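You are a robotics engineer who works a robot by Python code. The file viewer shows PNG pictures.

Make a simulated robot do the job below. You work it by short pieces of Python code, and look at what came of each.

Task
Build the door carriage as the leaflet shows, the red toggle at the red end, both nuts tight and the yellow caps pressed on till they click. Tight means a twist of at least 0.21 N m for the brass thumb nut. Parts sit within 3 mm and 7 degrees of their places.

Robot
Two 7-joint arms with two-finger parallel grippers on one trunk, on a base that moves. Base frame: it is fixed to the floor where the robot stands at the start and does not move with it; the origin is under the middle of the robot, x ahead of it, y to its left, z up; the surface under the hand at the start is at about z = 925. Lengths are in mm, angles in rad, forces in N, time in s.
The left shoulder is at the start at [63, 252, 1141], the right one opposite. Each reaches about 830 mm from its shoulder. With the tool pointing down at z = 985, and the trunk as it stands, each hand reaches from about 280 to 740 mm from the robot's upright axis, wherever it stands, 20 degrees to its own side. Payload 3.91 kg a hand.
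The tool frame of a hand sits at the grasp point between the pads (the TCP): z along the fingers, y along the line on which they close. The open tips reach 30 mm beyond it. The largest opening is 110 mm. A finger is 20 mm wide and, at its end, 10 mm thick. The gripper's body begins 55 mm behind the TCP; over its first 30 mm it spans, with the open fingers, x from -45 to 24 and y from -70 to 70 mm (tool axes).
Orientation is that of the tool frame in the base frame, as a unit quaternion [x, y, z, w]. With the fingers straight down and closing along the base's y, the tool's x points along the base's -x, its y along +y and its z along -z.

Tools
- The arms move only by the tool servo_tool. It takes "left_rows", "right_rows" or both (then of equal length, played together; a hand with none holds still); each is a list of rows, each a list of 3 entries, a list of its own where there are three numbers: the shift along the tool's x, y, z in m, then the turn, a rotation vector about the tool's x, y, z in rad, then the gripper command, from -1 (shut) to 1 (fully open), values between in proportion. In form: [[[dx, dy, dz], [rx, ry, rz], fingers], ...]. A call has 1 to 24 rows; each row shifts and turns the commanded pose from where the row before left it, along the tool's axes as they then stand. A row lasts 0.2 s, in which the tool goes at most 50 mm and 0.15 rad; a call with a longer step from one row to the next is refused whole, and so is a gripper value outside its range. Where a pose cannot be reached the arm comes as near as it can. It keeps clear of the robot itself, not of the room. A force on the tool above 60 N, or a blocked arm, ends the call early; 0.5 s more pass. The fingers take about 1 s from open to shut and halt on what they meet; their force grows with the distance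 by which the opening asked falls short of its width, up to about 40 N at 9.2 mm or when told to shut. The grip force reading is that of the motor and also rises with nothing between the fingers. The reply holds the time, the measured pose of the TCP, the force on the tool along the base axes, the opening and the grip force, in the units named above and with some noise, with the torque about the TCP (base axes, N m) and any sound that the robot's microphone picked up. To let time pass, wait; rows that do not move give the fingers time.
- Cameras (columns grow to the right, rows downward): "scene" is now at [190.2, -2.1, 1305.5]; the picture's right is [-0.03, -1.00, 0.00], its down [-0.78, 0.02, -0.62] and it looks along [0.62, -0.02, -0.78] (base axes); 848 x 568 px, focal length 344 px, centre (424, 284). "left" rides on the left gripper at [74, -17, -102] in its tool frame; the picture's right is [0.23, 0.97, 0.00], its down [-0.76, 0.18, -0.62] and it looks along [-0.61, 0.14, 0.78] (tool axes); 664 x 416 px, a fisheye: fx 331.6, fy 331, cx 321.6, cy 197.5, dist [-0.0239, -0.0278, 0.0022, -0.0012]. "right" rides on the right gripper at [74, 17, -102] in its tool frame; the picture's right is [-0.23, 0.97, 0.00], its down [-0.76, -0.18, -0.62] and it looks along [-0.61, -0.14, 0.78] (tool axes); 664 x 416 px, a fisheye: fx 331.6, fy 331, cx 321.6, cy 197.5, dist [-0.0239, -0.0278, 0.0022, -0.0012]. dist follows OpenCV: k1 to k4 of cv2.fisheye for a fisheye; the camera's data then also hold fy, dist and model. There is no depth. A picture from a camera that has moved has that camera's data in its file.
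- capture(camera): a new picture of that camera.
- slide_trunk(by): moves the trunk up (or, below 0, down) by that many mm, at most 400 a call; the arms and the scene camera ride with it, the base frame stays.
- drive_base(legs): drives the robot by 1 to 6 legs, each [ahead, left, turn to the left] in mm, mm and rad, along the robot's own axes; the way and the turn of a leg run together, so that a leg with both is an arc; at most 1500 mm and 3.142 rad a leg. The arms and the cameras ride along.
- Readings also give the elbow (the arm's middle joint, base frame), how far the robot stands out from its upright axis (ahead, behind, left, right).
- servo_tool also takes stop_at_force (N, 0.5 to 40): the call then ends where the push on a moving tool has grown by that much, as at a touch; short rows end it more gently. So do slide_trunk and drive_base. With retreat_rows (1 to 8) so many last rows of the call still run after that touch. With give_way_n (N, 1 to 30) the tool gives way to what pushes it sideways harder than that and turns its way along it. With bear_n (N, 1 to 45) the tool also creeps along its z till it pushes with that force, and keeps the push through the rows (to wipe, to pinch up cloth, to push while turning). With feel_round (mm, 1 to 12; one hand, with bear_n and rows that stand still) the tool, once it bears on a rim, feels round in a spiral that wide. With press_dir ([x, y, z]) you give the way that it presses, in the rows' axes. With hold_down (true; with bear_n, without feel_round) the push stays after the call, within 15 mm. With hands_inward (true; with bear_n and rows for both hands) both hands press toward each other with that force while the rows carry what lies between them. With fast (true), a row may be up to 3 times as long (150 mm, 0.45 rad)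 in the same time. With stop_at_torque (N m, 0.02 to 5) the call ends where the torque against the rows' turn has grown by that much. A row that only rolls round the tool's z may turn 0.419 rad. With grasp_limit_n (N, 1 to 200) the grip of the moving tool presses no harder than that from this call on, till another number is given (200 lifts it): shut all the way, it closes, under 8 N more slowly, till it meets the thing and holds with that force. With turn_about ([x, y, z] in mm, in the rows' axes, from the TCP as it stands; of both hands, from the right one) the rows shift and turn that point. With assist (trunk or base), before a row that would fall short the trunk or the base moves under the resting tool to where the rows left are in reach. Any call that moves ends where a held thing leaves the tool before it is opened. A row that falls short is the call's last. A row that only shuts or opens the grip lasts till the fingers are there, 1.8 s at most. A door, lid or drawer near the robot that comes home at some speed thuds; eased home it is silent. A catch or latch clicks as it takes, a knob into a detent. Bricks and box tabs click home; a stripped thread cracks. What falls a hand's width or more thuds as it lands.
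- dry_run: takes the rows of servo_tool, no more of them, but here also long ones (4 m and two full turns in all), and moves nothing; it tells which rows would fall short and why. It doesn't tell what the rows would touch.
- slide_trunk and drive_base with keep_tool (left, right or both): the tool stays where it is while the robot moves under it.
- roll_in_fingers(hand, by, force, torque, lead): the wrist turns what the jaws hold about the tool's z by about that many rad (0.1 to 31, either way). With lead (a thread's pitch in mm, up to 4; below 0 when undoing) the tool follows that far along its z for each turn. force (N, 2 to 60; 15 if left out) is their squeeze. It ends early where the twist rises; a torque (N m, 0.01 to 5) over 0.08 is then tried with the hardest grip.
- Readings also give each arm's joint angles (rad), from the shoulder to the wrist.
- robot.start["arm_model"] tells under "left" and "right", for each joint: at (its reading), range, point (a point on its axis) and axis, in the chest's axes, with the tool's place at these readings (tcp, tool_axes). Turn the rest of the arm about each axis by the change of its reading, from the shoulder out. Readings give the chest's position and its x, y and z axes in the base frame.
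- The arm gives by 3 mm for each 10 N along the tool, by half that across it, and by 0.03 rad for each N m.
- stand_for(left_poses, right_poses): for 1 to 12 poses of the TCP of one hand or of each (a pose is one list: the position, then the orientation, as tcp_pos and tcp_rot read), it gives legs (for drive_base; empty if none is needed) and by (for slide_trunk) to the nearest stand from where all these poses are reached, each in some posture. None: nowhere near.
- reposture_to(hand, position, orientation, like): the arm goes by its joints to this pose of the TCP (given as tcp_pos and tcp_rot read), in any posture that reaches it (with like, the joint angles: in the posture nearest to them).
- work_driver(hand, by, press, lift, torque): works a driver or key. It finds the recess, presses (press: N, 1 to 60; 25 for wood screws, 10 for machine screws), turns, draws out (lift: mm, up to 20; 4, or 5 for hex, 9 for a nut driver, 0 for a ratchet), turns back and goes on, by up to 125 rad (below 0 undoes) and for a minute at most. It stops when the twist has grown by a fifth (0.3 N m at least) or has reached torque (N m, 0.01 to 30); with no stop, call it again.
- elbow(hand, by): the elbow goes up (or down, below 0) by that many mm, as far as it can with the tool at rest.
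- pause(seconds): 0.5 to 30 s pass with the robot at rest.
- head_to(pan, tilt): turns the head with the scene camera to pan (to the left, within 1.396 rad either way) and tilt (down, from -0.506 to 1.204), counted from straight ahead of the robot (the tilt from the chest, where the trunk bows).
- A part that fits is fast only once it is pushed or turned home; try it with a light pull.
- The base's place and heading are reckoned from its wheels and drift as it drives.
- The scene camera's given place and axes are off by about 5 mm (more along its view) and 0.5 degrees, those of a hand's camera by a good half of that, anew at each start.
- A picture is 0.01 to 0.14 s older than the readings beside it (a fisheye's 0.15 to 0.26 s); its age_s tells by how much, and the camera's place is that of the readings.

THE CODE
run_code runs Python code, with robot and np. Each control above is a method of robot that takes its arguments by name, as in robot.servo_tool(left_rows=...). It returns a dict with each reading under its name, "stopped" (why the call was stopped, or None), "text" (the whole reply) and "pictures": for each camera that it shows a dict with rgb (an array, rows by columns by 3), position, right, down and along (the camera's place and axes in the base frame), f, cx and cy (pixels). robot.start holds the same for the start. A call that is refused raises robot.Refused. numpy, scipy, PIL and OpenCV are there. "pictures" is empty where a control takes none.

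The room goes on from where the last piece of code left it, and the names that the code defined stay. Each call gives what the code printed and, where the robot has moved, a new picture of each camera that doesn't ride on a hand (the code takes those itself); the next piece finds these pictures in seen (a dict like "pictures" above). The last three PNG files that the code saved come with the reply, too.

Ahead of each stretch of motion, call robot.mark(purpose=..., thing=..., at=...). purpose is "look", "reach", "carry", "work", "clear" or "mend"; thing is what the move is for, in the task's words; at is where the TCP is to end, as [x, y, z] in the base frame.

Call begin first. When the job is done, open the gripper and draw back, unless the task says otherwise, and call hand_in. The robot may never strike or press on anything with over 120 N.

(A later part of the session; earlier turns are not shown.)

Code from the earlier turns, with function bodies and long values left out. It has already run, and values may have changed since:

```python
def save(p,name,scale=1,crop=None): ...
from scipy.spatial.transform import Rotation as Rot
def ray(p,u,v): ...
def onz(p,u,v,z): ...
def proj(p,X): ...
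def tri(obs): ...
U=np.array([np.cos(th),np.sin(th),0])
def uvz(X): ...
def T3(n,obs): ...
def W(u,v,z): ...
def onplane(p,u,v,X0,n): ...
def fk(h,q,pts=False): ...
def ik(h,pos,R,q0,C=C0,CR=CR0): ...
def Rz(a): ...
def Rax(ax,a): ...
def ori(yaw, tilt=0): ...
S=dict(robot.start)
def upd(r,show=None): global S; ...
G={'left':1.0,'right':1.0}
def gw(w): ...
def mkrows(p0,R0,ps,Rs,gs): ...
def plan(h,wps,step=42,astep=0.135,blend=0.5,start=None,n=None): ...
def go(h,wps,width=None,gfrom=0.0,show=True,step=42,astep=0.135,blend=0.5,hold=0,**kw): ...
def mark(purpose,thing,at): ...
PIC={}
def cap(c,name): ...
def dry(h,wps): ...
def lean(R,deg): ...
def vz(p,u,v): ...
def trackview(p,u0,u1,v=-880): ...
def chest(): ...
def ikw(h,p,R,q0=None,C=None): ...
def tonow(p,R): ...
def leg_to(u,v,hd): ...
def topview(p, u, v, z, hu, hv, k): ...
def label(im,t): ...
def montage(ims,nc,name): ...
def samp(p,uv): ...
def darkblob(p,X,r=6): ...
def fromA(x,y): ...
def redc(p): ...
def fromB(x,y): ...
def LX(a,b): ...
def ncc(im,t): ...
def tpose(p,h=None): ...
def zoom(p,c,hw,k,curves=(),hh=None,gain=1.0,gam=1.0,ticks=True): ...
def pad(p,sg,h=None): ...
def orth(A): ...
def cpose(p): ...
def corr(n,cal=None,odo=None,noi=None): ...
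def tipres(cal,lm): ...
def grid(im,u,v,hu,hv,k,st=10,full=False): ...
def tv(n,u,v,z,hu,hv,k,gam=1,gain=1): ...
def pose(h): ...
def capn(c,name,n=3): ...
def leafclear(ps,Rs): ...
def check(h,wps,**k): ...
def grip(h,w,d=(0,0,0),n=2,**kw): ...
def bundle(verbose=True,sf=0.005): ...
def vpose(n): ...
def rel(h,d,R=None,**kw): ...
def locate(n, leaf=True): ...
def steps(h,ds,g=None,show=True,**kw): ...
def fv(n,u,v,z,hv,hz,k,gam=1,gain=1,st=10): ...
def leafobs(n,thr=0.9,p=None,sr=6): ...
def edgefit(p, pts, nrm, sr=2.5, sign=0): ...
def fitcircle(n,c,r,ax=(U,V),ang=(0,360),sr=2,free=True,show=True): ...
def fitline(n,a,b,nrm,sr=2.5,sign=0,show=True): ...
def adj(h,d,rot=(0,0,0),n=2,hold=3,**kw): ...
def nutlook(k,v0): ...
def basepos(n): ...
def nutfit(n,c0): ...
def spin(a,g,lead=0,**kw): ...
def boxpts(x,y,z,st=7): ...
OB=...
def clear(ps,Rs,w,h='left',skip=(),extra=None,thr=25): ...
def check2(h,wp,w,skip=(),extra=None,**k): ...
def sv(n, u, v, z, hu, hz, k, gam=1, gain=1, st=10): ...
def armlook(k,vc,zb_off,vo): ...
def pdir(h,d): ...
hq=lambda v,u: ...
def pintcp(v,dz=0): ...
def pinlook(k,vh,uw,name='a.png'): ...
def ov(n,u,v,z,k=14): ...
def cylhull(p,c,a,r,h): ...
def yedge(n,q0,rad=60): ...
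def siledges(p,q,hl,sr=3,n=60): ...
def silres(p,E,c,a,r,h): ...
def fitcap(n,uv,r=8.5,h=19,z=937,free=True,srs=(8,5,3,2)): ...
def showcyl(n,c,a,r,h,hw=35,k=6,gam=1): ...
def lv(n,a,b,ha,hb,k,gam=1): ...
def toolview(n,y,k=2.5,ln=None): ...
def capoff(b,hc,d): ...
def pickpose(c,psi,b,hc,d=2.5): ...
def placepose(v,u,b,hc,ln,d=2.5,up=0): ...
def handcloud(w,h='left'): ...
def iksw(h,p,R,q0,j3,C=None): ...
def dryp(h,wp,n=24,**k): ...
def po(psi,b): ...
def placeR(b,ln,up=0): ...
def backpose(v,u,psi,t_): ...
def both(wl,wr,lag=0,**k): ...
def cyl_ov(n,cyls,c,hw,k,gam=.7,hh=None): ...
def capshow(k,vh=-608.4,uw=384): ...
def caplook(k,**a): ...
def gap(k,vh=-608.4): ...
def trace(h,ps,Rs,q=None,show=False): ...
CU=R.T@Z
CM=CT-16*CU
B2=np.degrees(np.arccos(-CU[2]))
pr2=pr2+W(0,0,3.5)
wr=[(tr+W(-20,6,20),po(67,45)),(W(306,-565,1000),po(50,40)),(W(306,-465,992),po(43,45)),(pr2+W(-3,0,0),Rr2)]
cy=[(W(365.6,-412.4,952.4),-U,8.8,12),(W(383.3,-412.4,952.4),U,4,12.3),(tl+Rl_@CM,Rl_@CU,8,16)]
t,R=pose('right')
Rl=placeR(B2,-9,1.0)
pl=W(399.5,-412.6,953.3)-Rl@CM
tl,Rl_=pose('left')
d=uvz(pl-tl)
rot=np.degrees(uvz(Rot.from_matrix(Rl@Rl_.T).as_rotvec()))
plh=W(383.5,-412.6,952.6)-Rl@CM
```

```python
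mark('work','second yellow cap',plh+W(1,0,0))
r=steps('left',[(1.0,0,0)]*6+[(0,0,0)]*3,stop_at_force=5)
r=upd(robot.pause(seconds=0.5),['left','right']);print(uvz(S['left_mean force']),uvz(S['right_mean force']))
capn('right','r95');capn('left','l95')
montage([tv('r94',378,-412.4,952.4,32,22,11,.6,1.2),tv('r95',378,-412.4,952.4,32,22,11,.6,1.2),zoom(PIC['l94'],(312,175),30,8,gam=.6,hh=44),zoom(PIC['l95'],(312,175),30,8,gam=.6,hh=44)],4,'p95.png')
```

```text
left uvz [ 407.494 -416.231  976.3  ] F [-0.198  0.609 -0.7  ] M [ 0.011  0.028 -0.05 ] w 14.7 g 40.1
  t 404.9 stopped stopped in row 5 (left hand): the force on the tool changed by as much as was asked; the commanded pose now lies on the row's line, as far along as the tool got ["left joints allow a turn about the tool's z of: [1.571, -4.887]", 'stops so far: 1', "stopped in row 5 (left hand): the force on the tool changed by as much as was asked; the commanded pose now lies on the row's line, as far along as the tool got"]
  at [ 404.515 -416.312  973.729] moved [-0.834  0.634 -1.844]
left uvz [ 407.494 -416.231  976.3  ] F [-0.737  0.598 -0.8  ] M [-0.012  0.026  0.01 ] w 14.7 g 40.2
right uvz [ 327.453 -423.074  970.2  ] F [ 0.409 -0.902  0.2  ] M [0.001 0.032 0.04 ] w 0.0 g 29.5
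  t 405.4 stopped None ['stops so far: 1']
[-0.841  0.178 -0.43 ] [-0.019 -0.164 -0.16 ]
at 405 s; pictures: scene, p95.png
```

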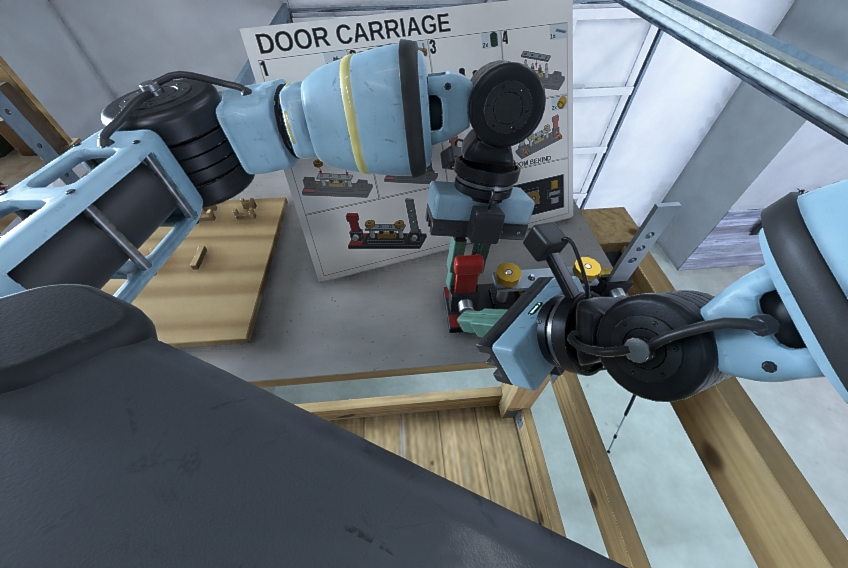

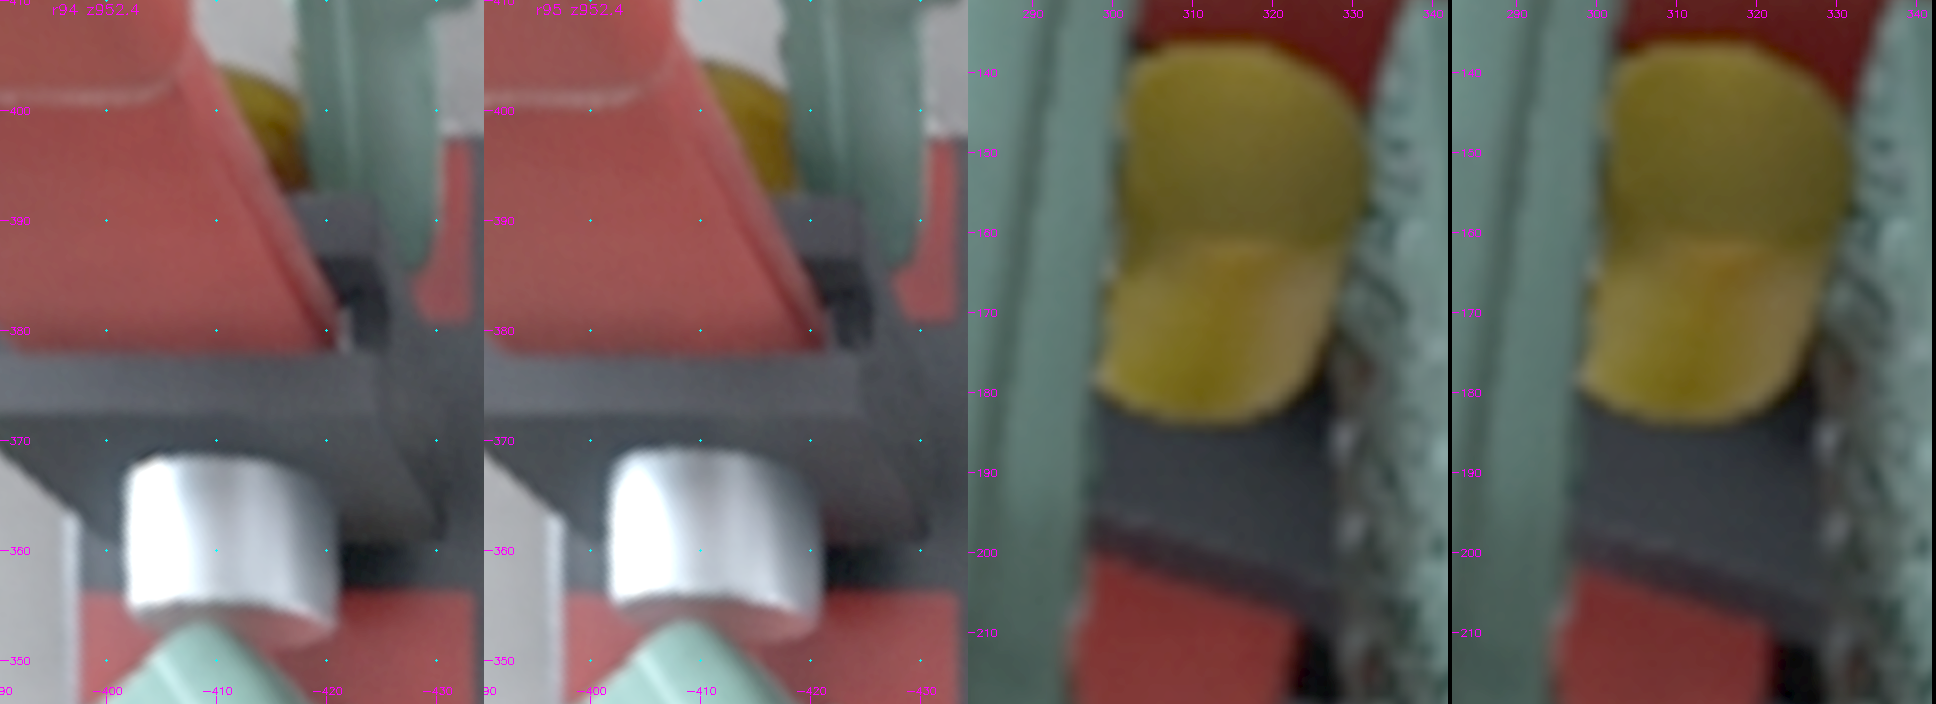

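```python
OB['capL']=((383.3,400.5),(-420.7,-404.7),(944.4,960.4))
tl,Rl_=pose('left');tr,Rr_=pose('right')
wl=[(tl+W(12,-4,48),Rl_),(W(425,-380,1075),po(5,-12)),(W(420,-290,1095),po(15,-6))]
wr=[(tr+W(-30,-12,20),Rr_),(W(280,-490,1035),po(46,43)),(W(268,-565,1060),po(52,38))]
okl,_=check2('left',wl,28);okr,_=check2('right',wr,0)
A=plan('left',wl,n=8);B=plan('right',wr,n=8)
clear(A[2][4:],A[3][4:],80,'left',thr=70);clear(B[2][3:],B[3][3:],70,'right',thr=70)
clear(A[2][-1:],A[3][-1:],80,'left',thr=110);clear(B[2][-1:],B[3][-1:],70,'right',thr=110)
trace('right',B[2],B[3],show=True);trace('left',A[2],A[3],show=True);
```

```text
clearances {'finger-base': (2.7, 0.0), 'finger-pinL': (3.5, 0.0), 'finger-clevL': (3.6, 0.0), 'finger-stack': (4.2, 0.0), 'finger-toggle': (4.6, 0.0), 'finger-capL': (4.6, 0.0), 'box-toggle': (12.3, 0.0), 'finger-table': (12.7, 0.0), 'body-toggle': (15.7, 0.0), 'body-stack': (24.4, 0.0)}
  7 rows every row is in reach
  clearances {'finger-pinL': (0.0, 0.0), 'finger-base': (6.3, 0.0), 'finger-clevL': (11.5, 0.0), 'finger-toggle': (12.5, 0.0), 'finger-table': (16.3, 0.0), 'body-stack': (18.5, 0.0)}
  7 rows every row is in reach
  clearances {'finger-toggle': (40.3, 0.0), 'cam-leaflet': (60.6, 0.0)}
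  clearances {'finger-stack': (28.4, 0.0), 'finger-arm': (57.6, 4.0), 'body-arm': (60.4, 1.7), 'finger-base': (64.5, 0.0)}
  clearances {'cam-leaflet': (68.7, 0.0), 'finger-toggle': (77.9, 0.0), 'finger-leaflet': (90.8, 0.0)}
  clearances {'finger-arm': (57.6, 0.0), 'finger-stack': (58.6, 0.0), 'body-arm': (66.3, 0.0), 'finger-pinR': (83.2, 0.0), 'finger-clevR': (83.6, 0.0), 'finger-base': (99.2, 0.0), 'finger-capR': (103.0, 0.0), 'finger-table': (104.2, 0.0)}
[ 316. -428.  977.] [ 2.78  0.1  -2.46  2.25 -0.34 -0.34 -0.59] 0.0 [ 103. -665. 1356.] [ 212. -523. 1105.]
[ 299. -440.  992.] [ 2.84  0.16 -2.47  2.31 -0.36 -0.3  -0.59] 0.0 [  81. -678. 1369.] [ 197. -535. 1121.]
[ 289. -459. 1010.] [ 2.9   0.25 -2.48  2.33 -0.39 -0.18 -0.6 ] 0.0 [  53. -697. 1379.] [ 191. -554. 1143.]
[ 283. -482. 1027.] [ 2.94  0.35 -2.49  2.32 -0.41 -0.03 -0.63] 0.0 [  24. -718. 1382.] [ 191. -576. 1164.]
[ 277. -508. 1040.] [ 2.95  0.48 -2.47  2.3  -0.68  0.14 -0.45] 0.0 [  -4. -746. 1372.] [ 192. -601. 1182.]
[ 273. -535. 1050.] [ 2.94  0.59 -2.45  2.26 -0.68  0.31 -0.54] 0.0 [ -28. -772. 1356.] [ 194. -628. 1196.]
[ 270. -555. 1057.] [ 2.93  0.66 -2.43  2.22 -0.67  0.43 -0.6 ] 0.0 [ -43. -785. 1346.] [ 195. -648. 1205.]
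[ 268. -565. 1060.] [ 2.93  0.69 -2.43  2.2  -0.67  0.48 -0.63] 0.0 [ -49. -790. 1342.] [ 196. -657. 1210.]
[ 408. -417.  988.] [ 1.99  0.44 -1.45  1.59  1.84 -1.8  -1.41] 0.0 [ 457. -139. 1136.] [ 461. -446. 1168.]
[ 415. -416. 1016.] [ 2.03  0.44 -1.42  1.58  1.87 -1.83 -1.41] 0.0 [ 457. -137. 1150.] [ 466. -442. 1197.]
[ 420. -403. 1043.] [ 2.07  0.5  -1.38  1.63  1.89 -1.83 -1.39] 0.0 [ 459. -117. 1163.] [ 467. -419. 1226.]
[ 423. -383. 1066.] [ 2.1   0.59 -1.34  1.72  1.9  -1.81 -1.35] 0.0 [ 459.  -87. 1172.] [ 464. -385. 1252.]
[ 423. -355. 1080.] [ 2.12  0.68 -1.32  1.82  1.91 -1.81 -1.29] 0.0 [ 457.  -56. 1177.] [ 457. -351. 1267.]
[ 422. -324. 1087.] [ 2.14  0.77 -1.31  1.92  1.91 -1.82 -1.22] 0.0 [ 453.  -25. 1181.] [ 449. -319. 1275.]
[ 421. -301. 1092.] [ 2.16  0.84 -1.3   1.98  1.92 -1.83 -1.18] 0.0 [ 447.   -3. 1184.] [ 442. -296. 1281.]
[ 420. -290. 1095.] [ 2.17  0.87 -1.29  2.01  1.92 -1.84 -1.16] 0.0 [ 444.    7. 1185.] [ 439. -285. 1284.]
at 405 s; pictures: scene
```

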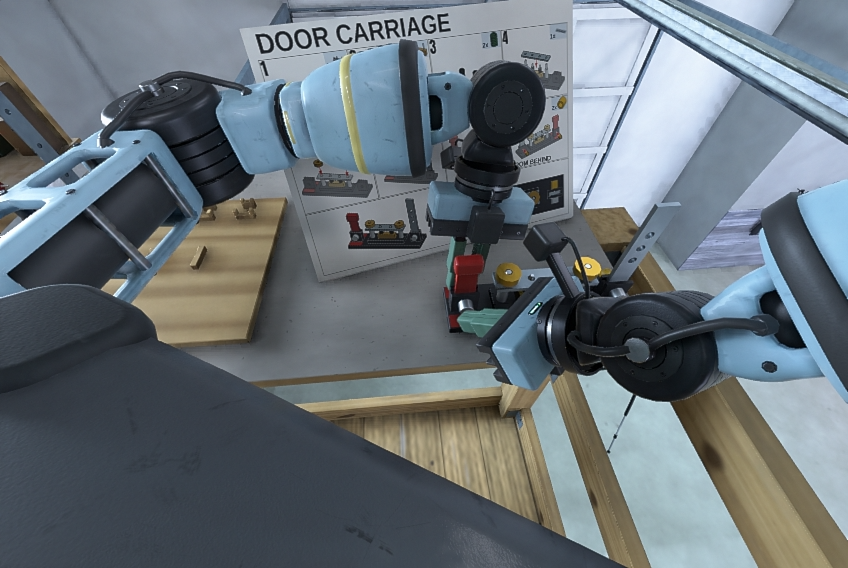

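```python
wr=[(tr+W(-30,-12,22),Rr_),(W(278,-480,1040),po(45,42)),(W(272,-520,1075),po(47,37))]
wl[-1]=(W(425,-275,1100),po(15,-5))
A=plan('left',wl,n=8);B=plan('right',wr,n=8)
print(ikw('right',B[2][-1],B[3][-1]));clear(B[2][4:],B[3][4:],70,'right',thr=70)
LR=mkrows(*A,[gw(26)]*4+[gw(80)]*4)+[[[0,0,0],[0,0,0],gw(80)]]*3;RR=mkrows(*B,[-1]*4+[gw(70)]*4)+[[[0,0,0],[0,0,0],gw(70)]]*3
t=robot.dry_run(left_rows=LR,right_rows=RR)['text'];print(t)
if 'short' not in t:
    mark('clear','door carriage',wl[-1][0])
    grip('left',26,n=1)
    upd(robot.servo_tool(left_rows=LR,right_rows=RR),['left','right']);G['left']=gw(80);G['right']=gw(70)
    print(uvz(S['right_elbow']))
    capn('right','r96');capn('left','l96');capn('scene','s96')
    montage([PIC['l96']['rgb'],PIC['r96']['rgb']],2,'p96.png')
    montage([zoom(PIC['s96'],(560,270),135,6,hh=85,gam=.75)],1,'q96.png')
```

```text
(array([ 2.947,  0.595, -2.316,  2.255, -0.884,  0.429, -0.199]), np.float64(0.0), array([ -30., -769., 1361.]), array([ 194., -604., 1227.]))
  clearances {'finger-stack': (39.4, 0.0)}
every row is in reach
left uvz [ 408.032 -416.22   976.7  ] F [-0.597  0.118 -0.9  ] M [-0.014  0.048  0.   ] w 25.7 g 0.1
  t 405.9 stopped None ["left joints allow a turn about the tool's z of: [1.571, -4.887]", 'stops so far: 1']
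left uvz [ 424.767 -274.96  1102.5  ] F [0.422 0.269 0.5  ] M [ 0.005 -0.044  0.   ] w 80.0 g 0.1
right uvz [ 273.46  -519.964 1074.3  ] F [ 0.327 -0.55   0.8  ] M [ 0.03  -0.033  0.   ] w 70.0 g 0.2
  t 410.6 stopped None ["left joints allow a turn about the tool's z of: [1.745, -4.363]", "right joints allow a turn about the tool's z of: [6.283, 0.0]", 'stops so far: 1']
[ -12.384 -828.871 1246.   ]
at 411 s; pictures: scene, p96.png, q96.png
```

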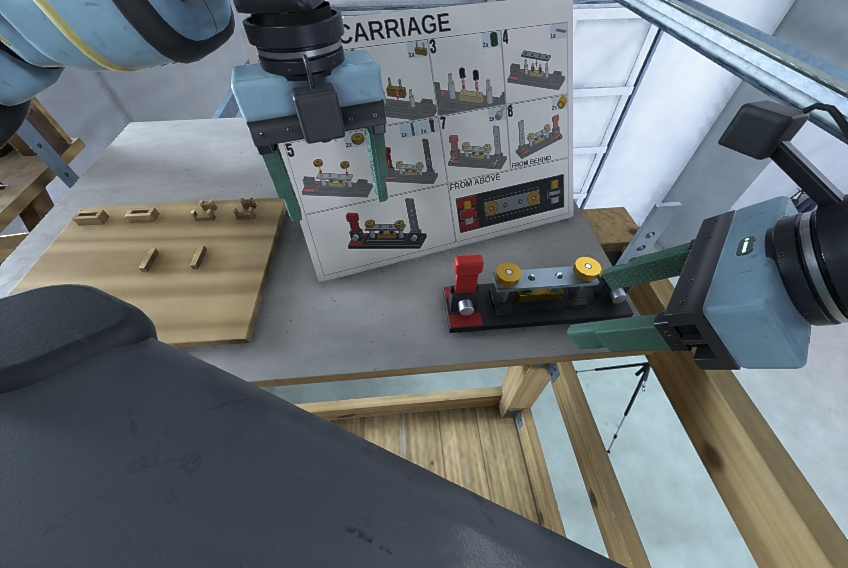

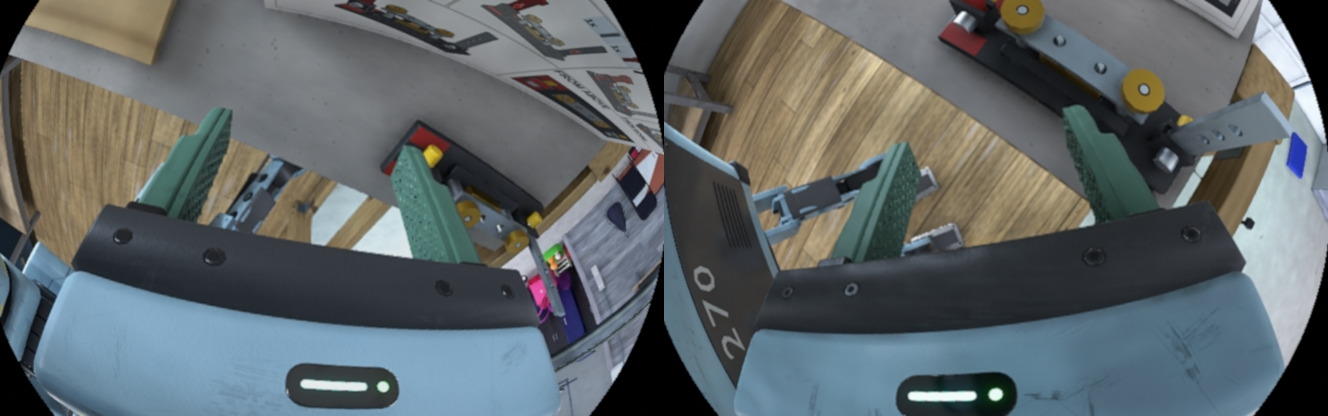

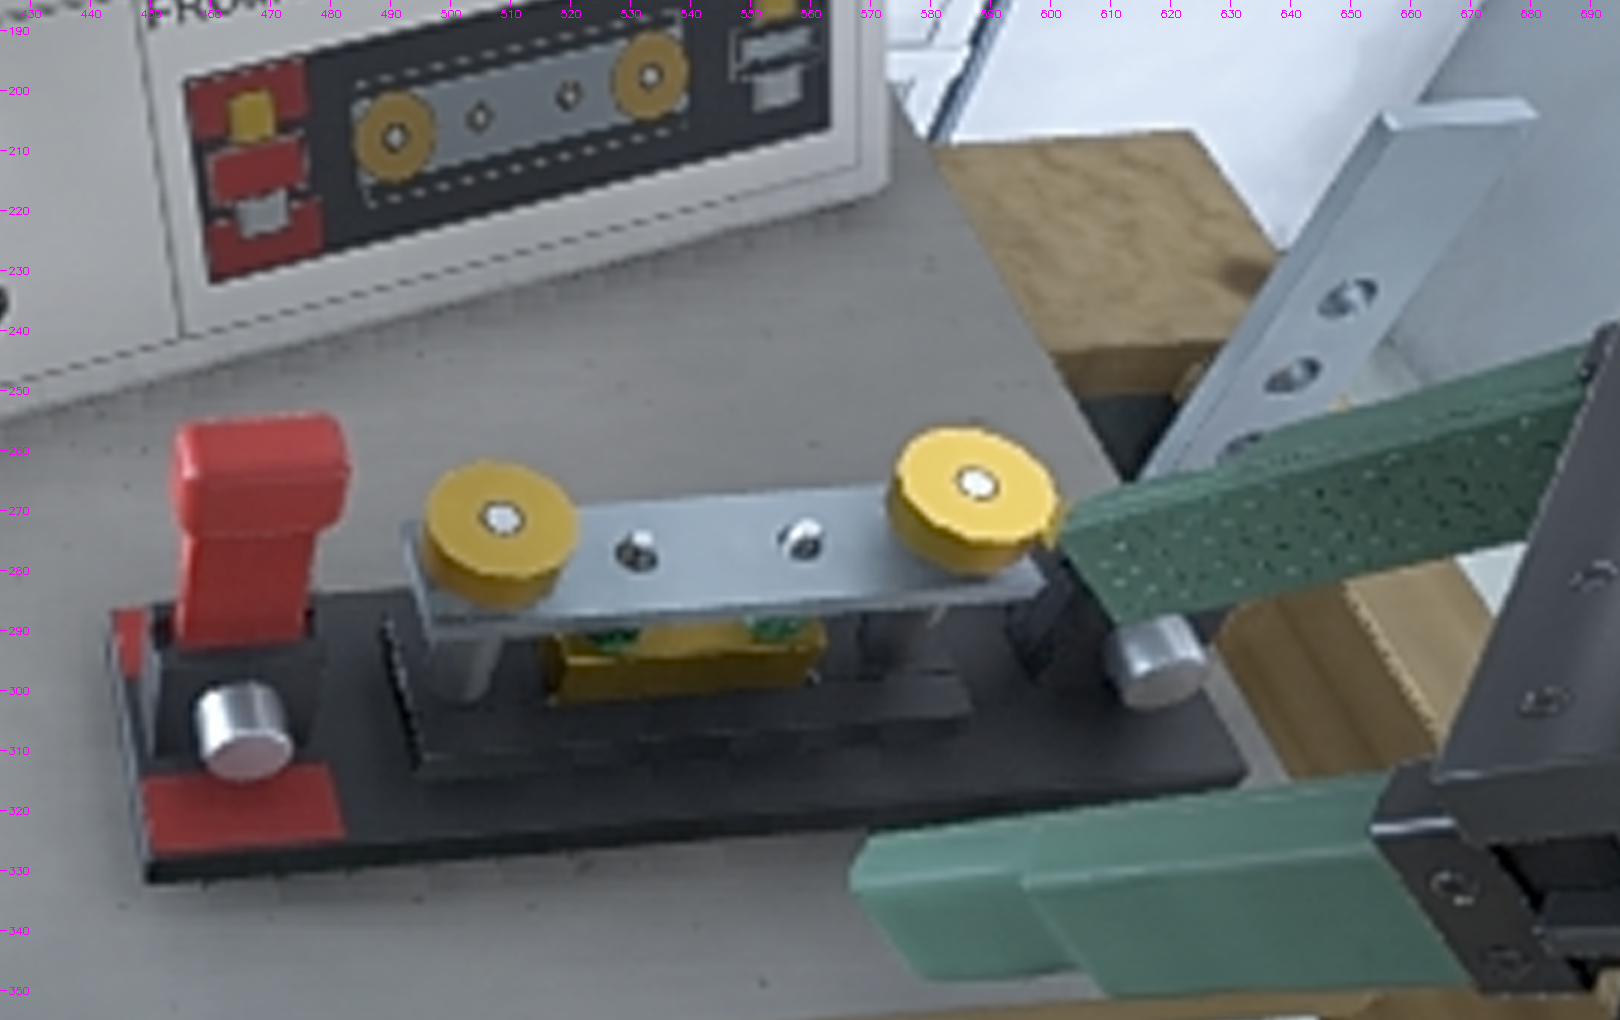

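```python
basepos('s96')
cy=[(W(365.6,-412.6,952.4),-U,8.9,12),(W(366.3,-608.4,952.4),-U,8.9,12),(W(383.8,-412.6,952.4),U,8,16),(W(384.5,-608.4,952.4),U,8,16)]
montage([cyl_ov('l96',cy,W(390,-500,952),85,5,hh=70),cyl_ov('r96',cy,W(375,-505,952),160,3,hh=110),fv('s88',372,-510,1010,135,90,3.5,.7),fv('l81',384,-510,975,135,60,3.5,.6)],2,'f96.png')
t,R=pose('right');clear([t],[R],70,'right',thr=100);t,R=pose('left');clear([t],[R],80,'left',thr=100);
```

```text
base front edge u 334.21 335.13 red edge v -432.88
  clearances {'finger-stack': (65.3, 0.0), 'finger-arm': (73.4, 0.0), 'body-arm': (75.4, 0.0)}
  clearances {'cam-leaflet': (68.3, 0.0), 'finger-leaflet': (86.1, 0.0), 'finger-toggle': (92.3, 0.0)}
at 411 s; pictures: f96.png
```

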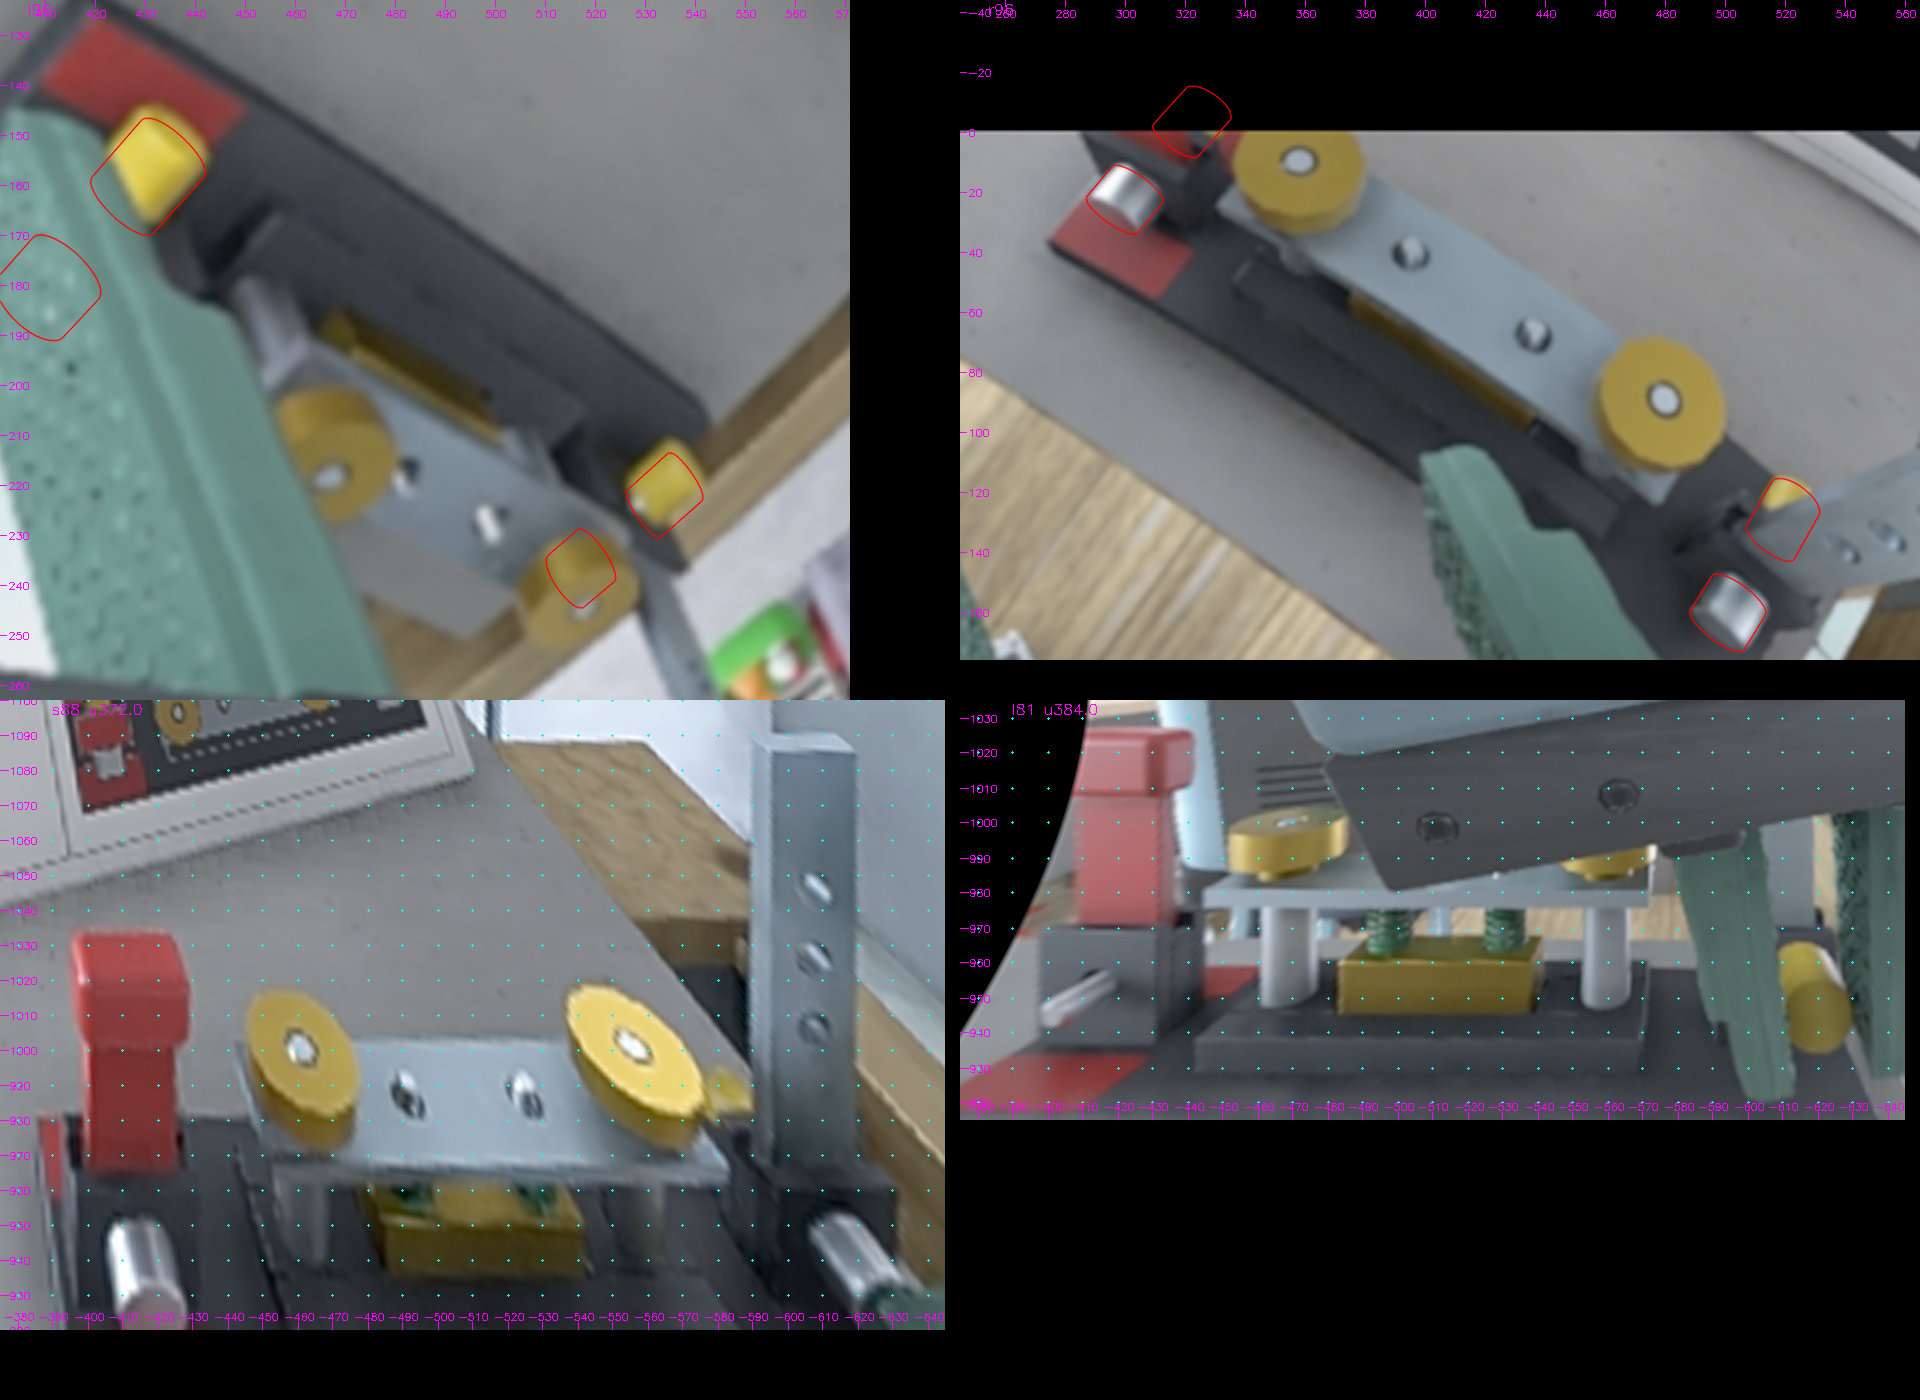

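Request:
hand_in()

```text
Handed in.
```

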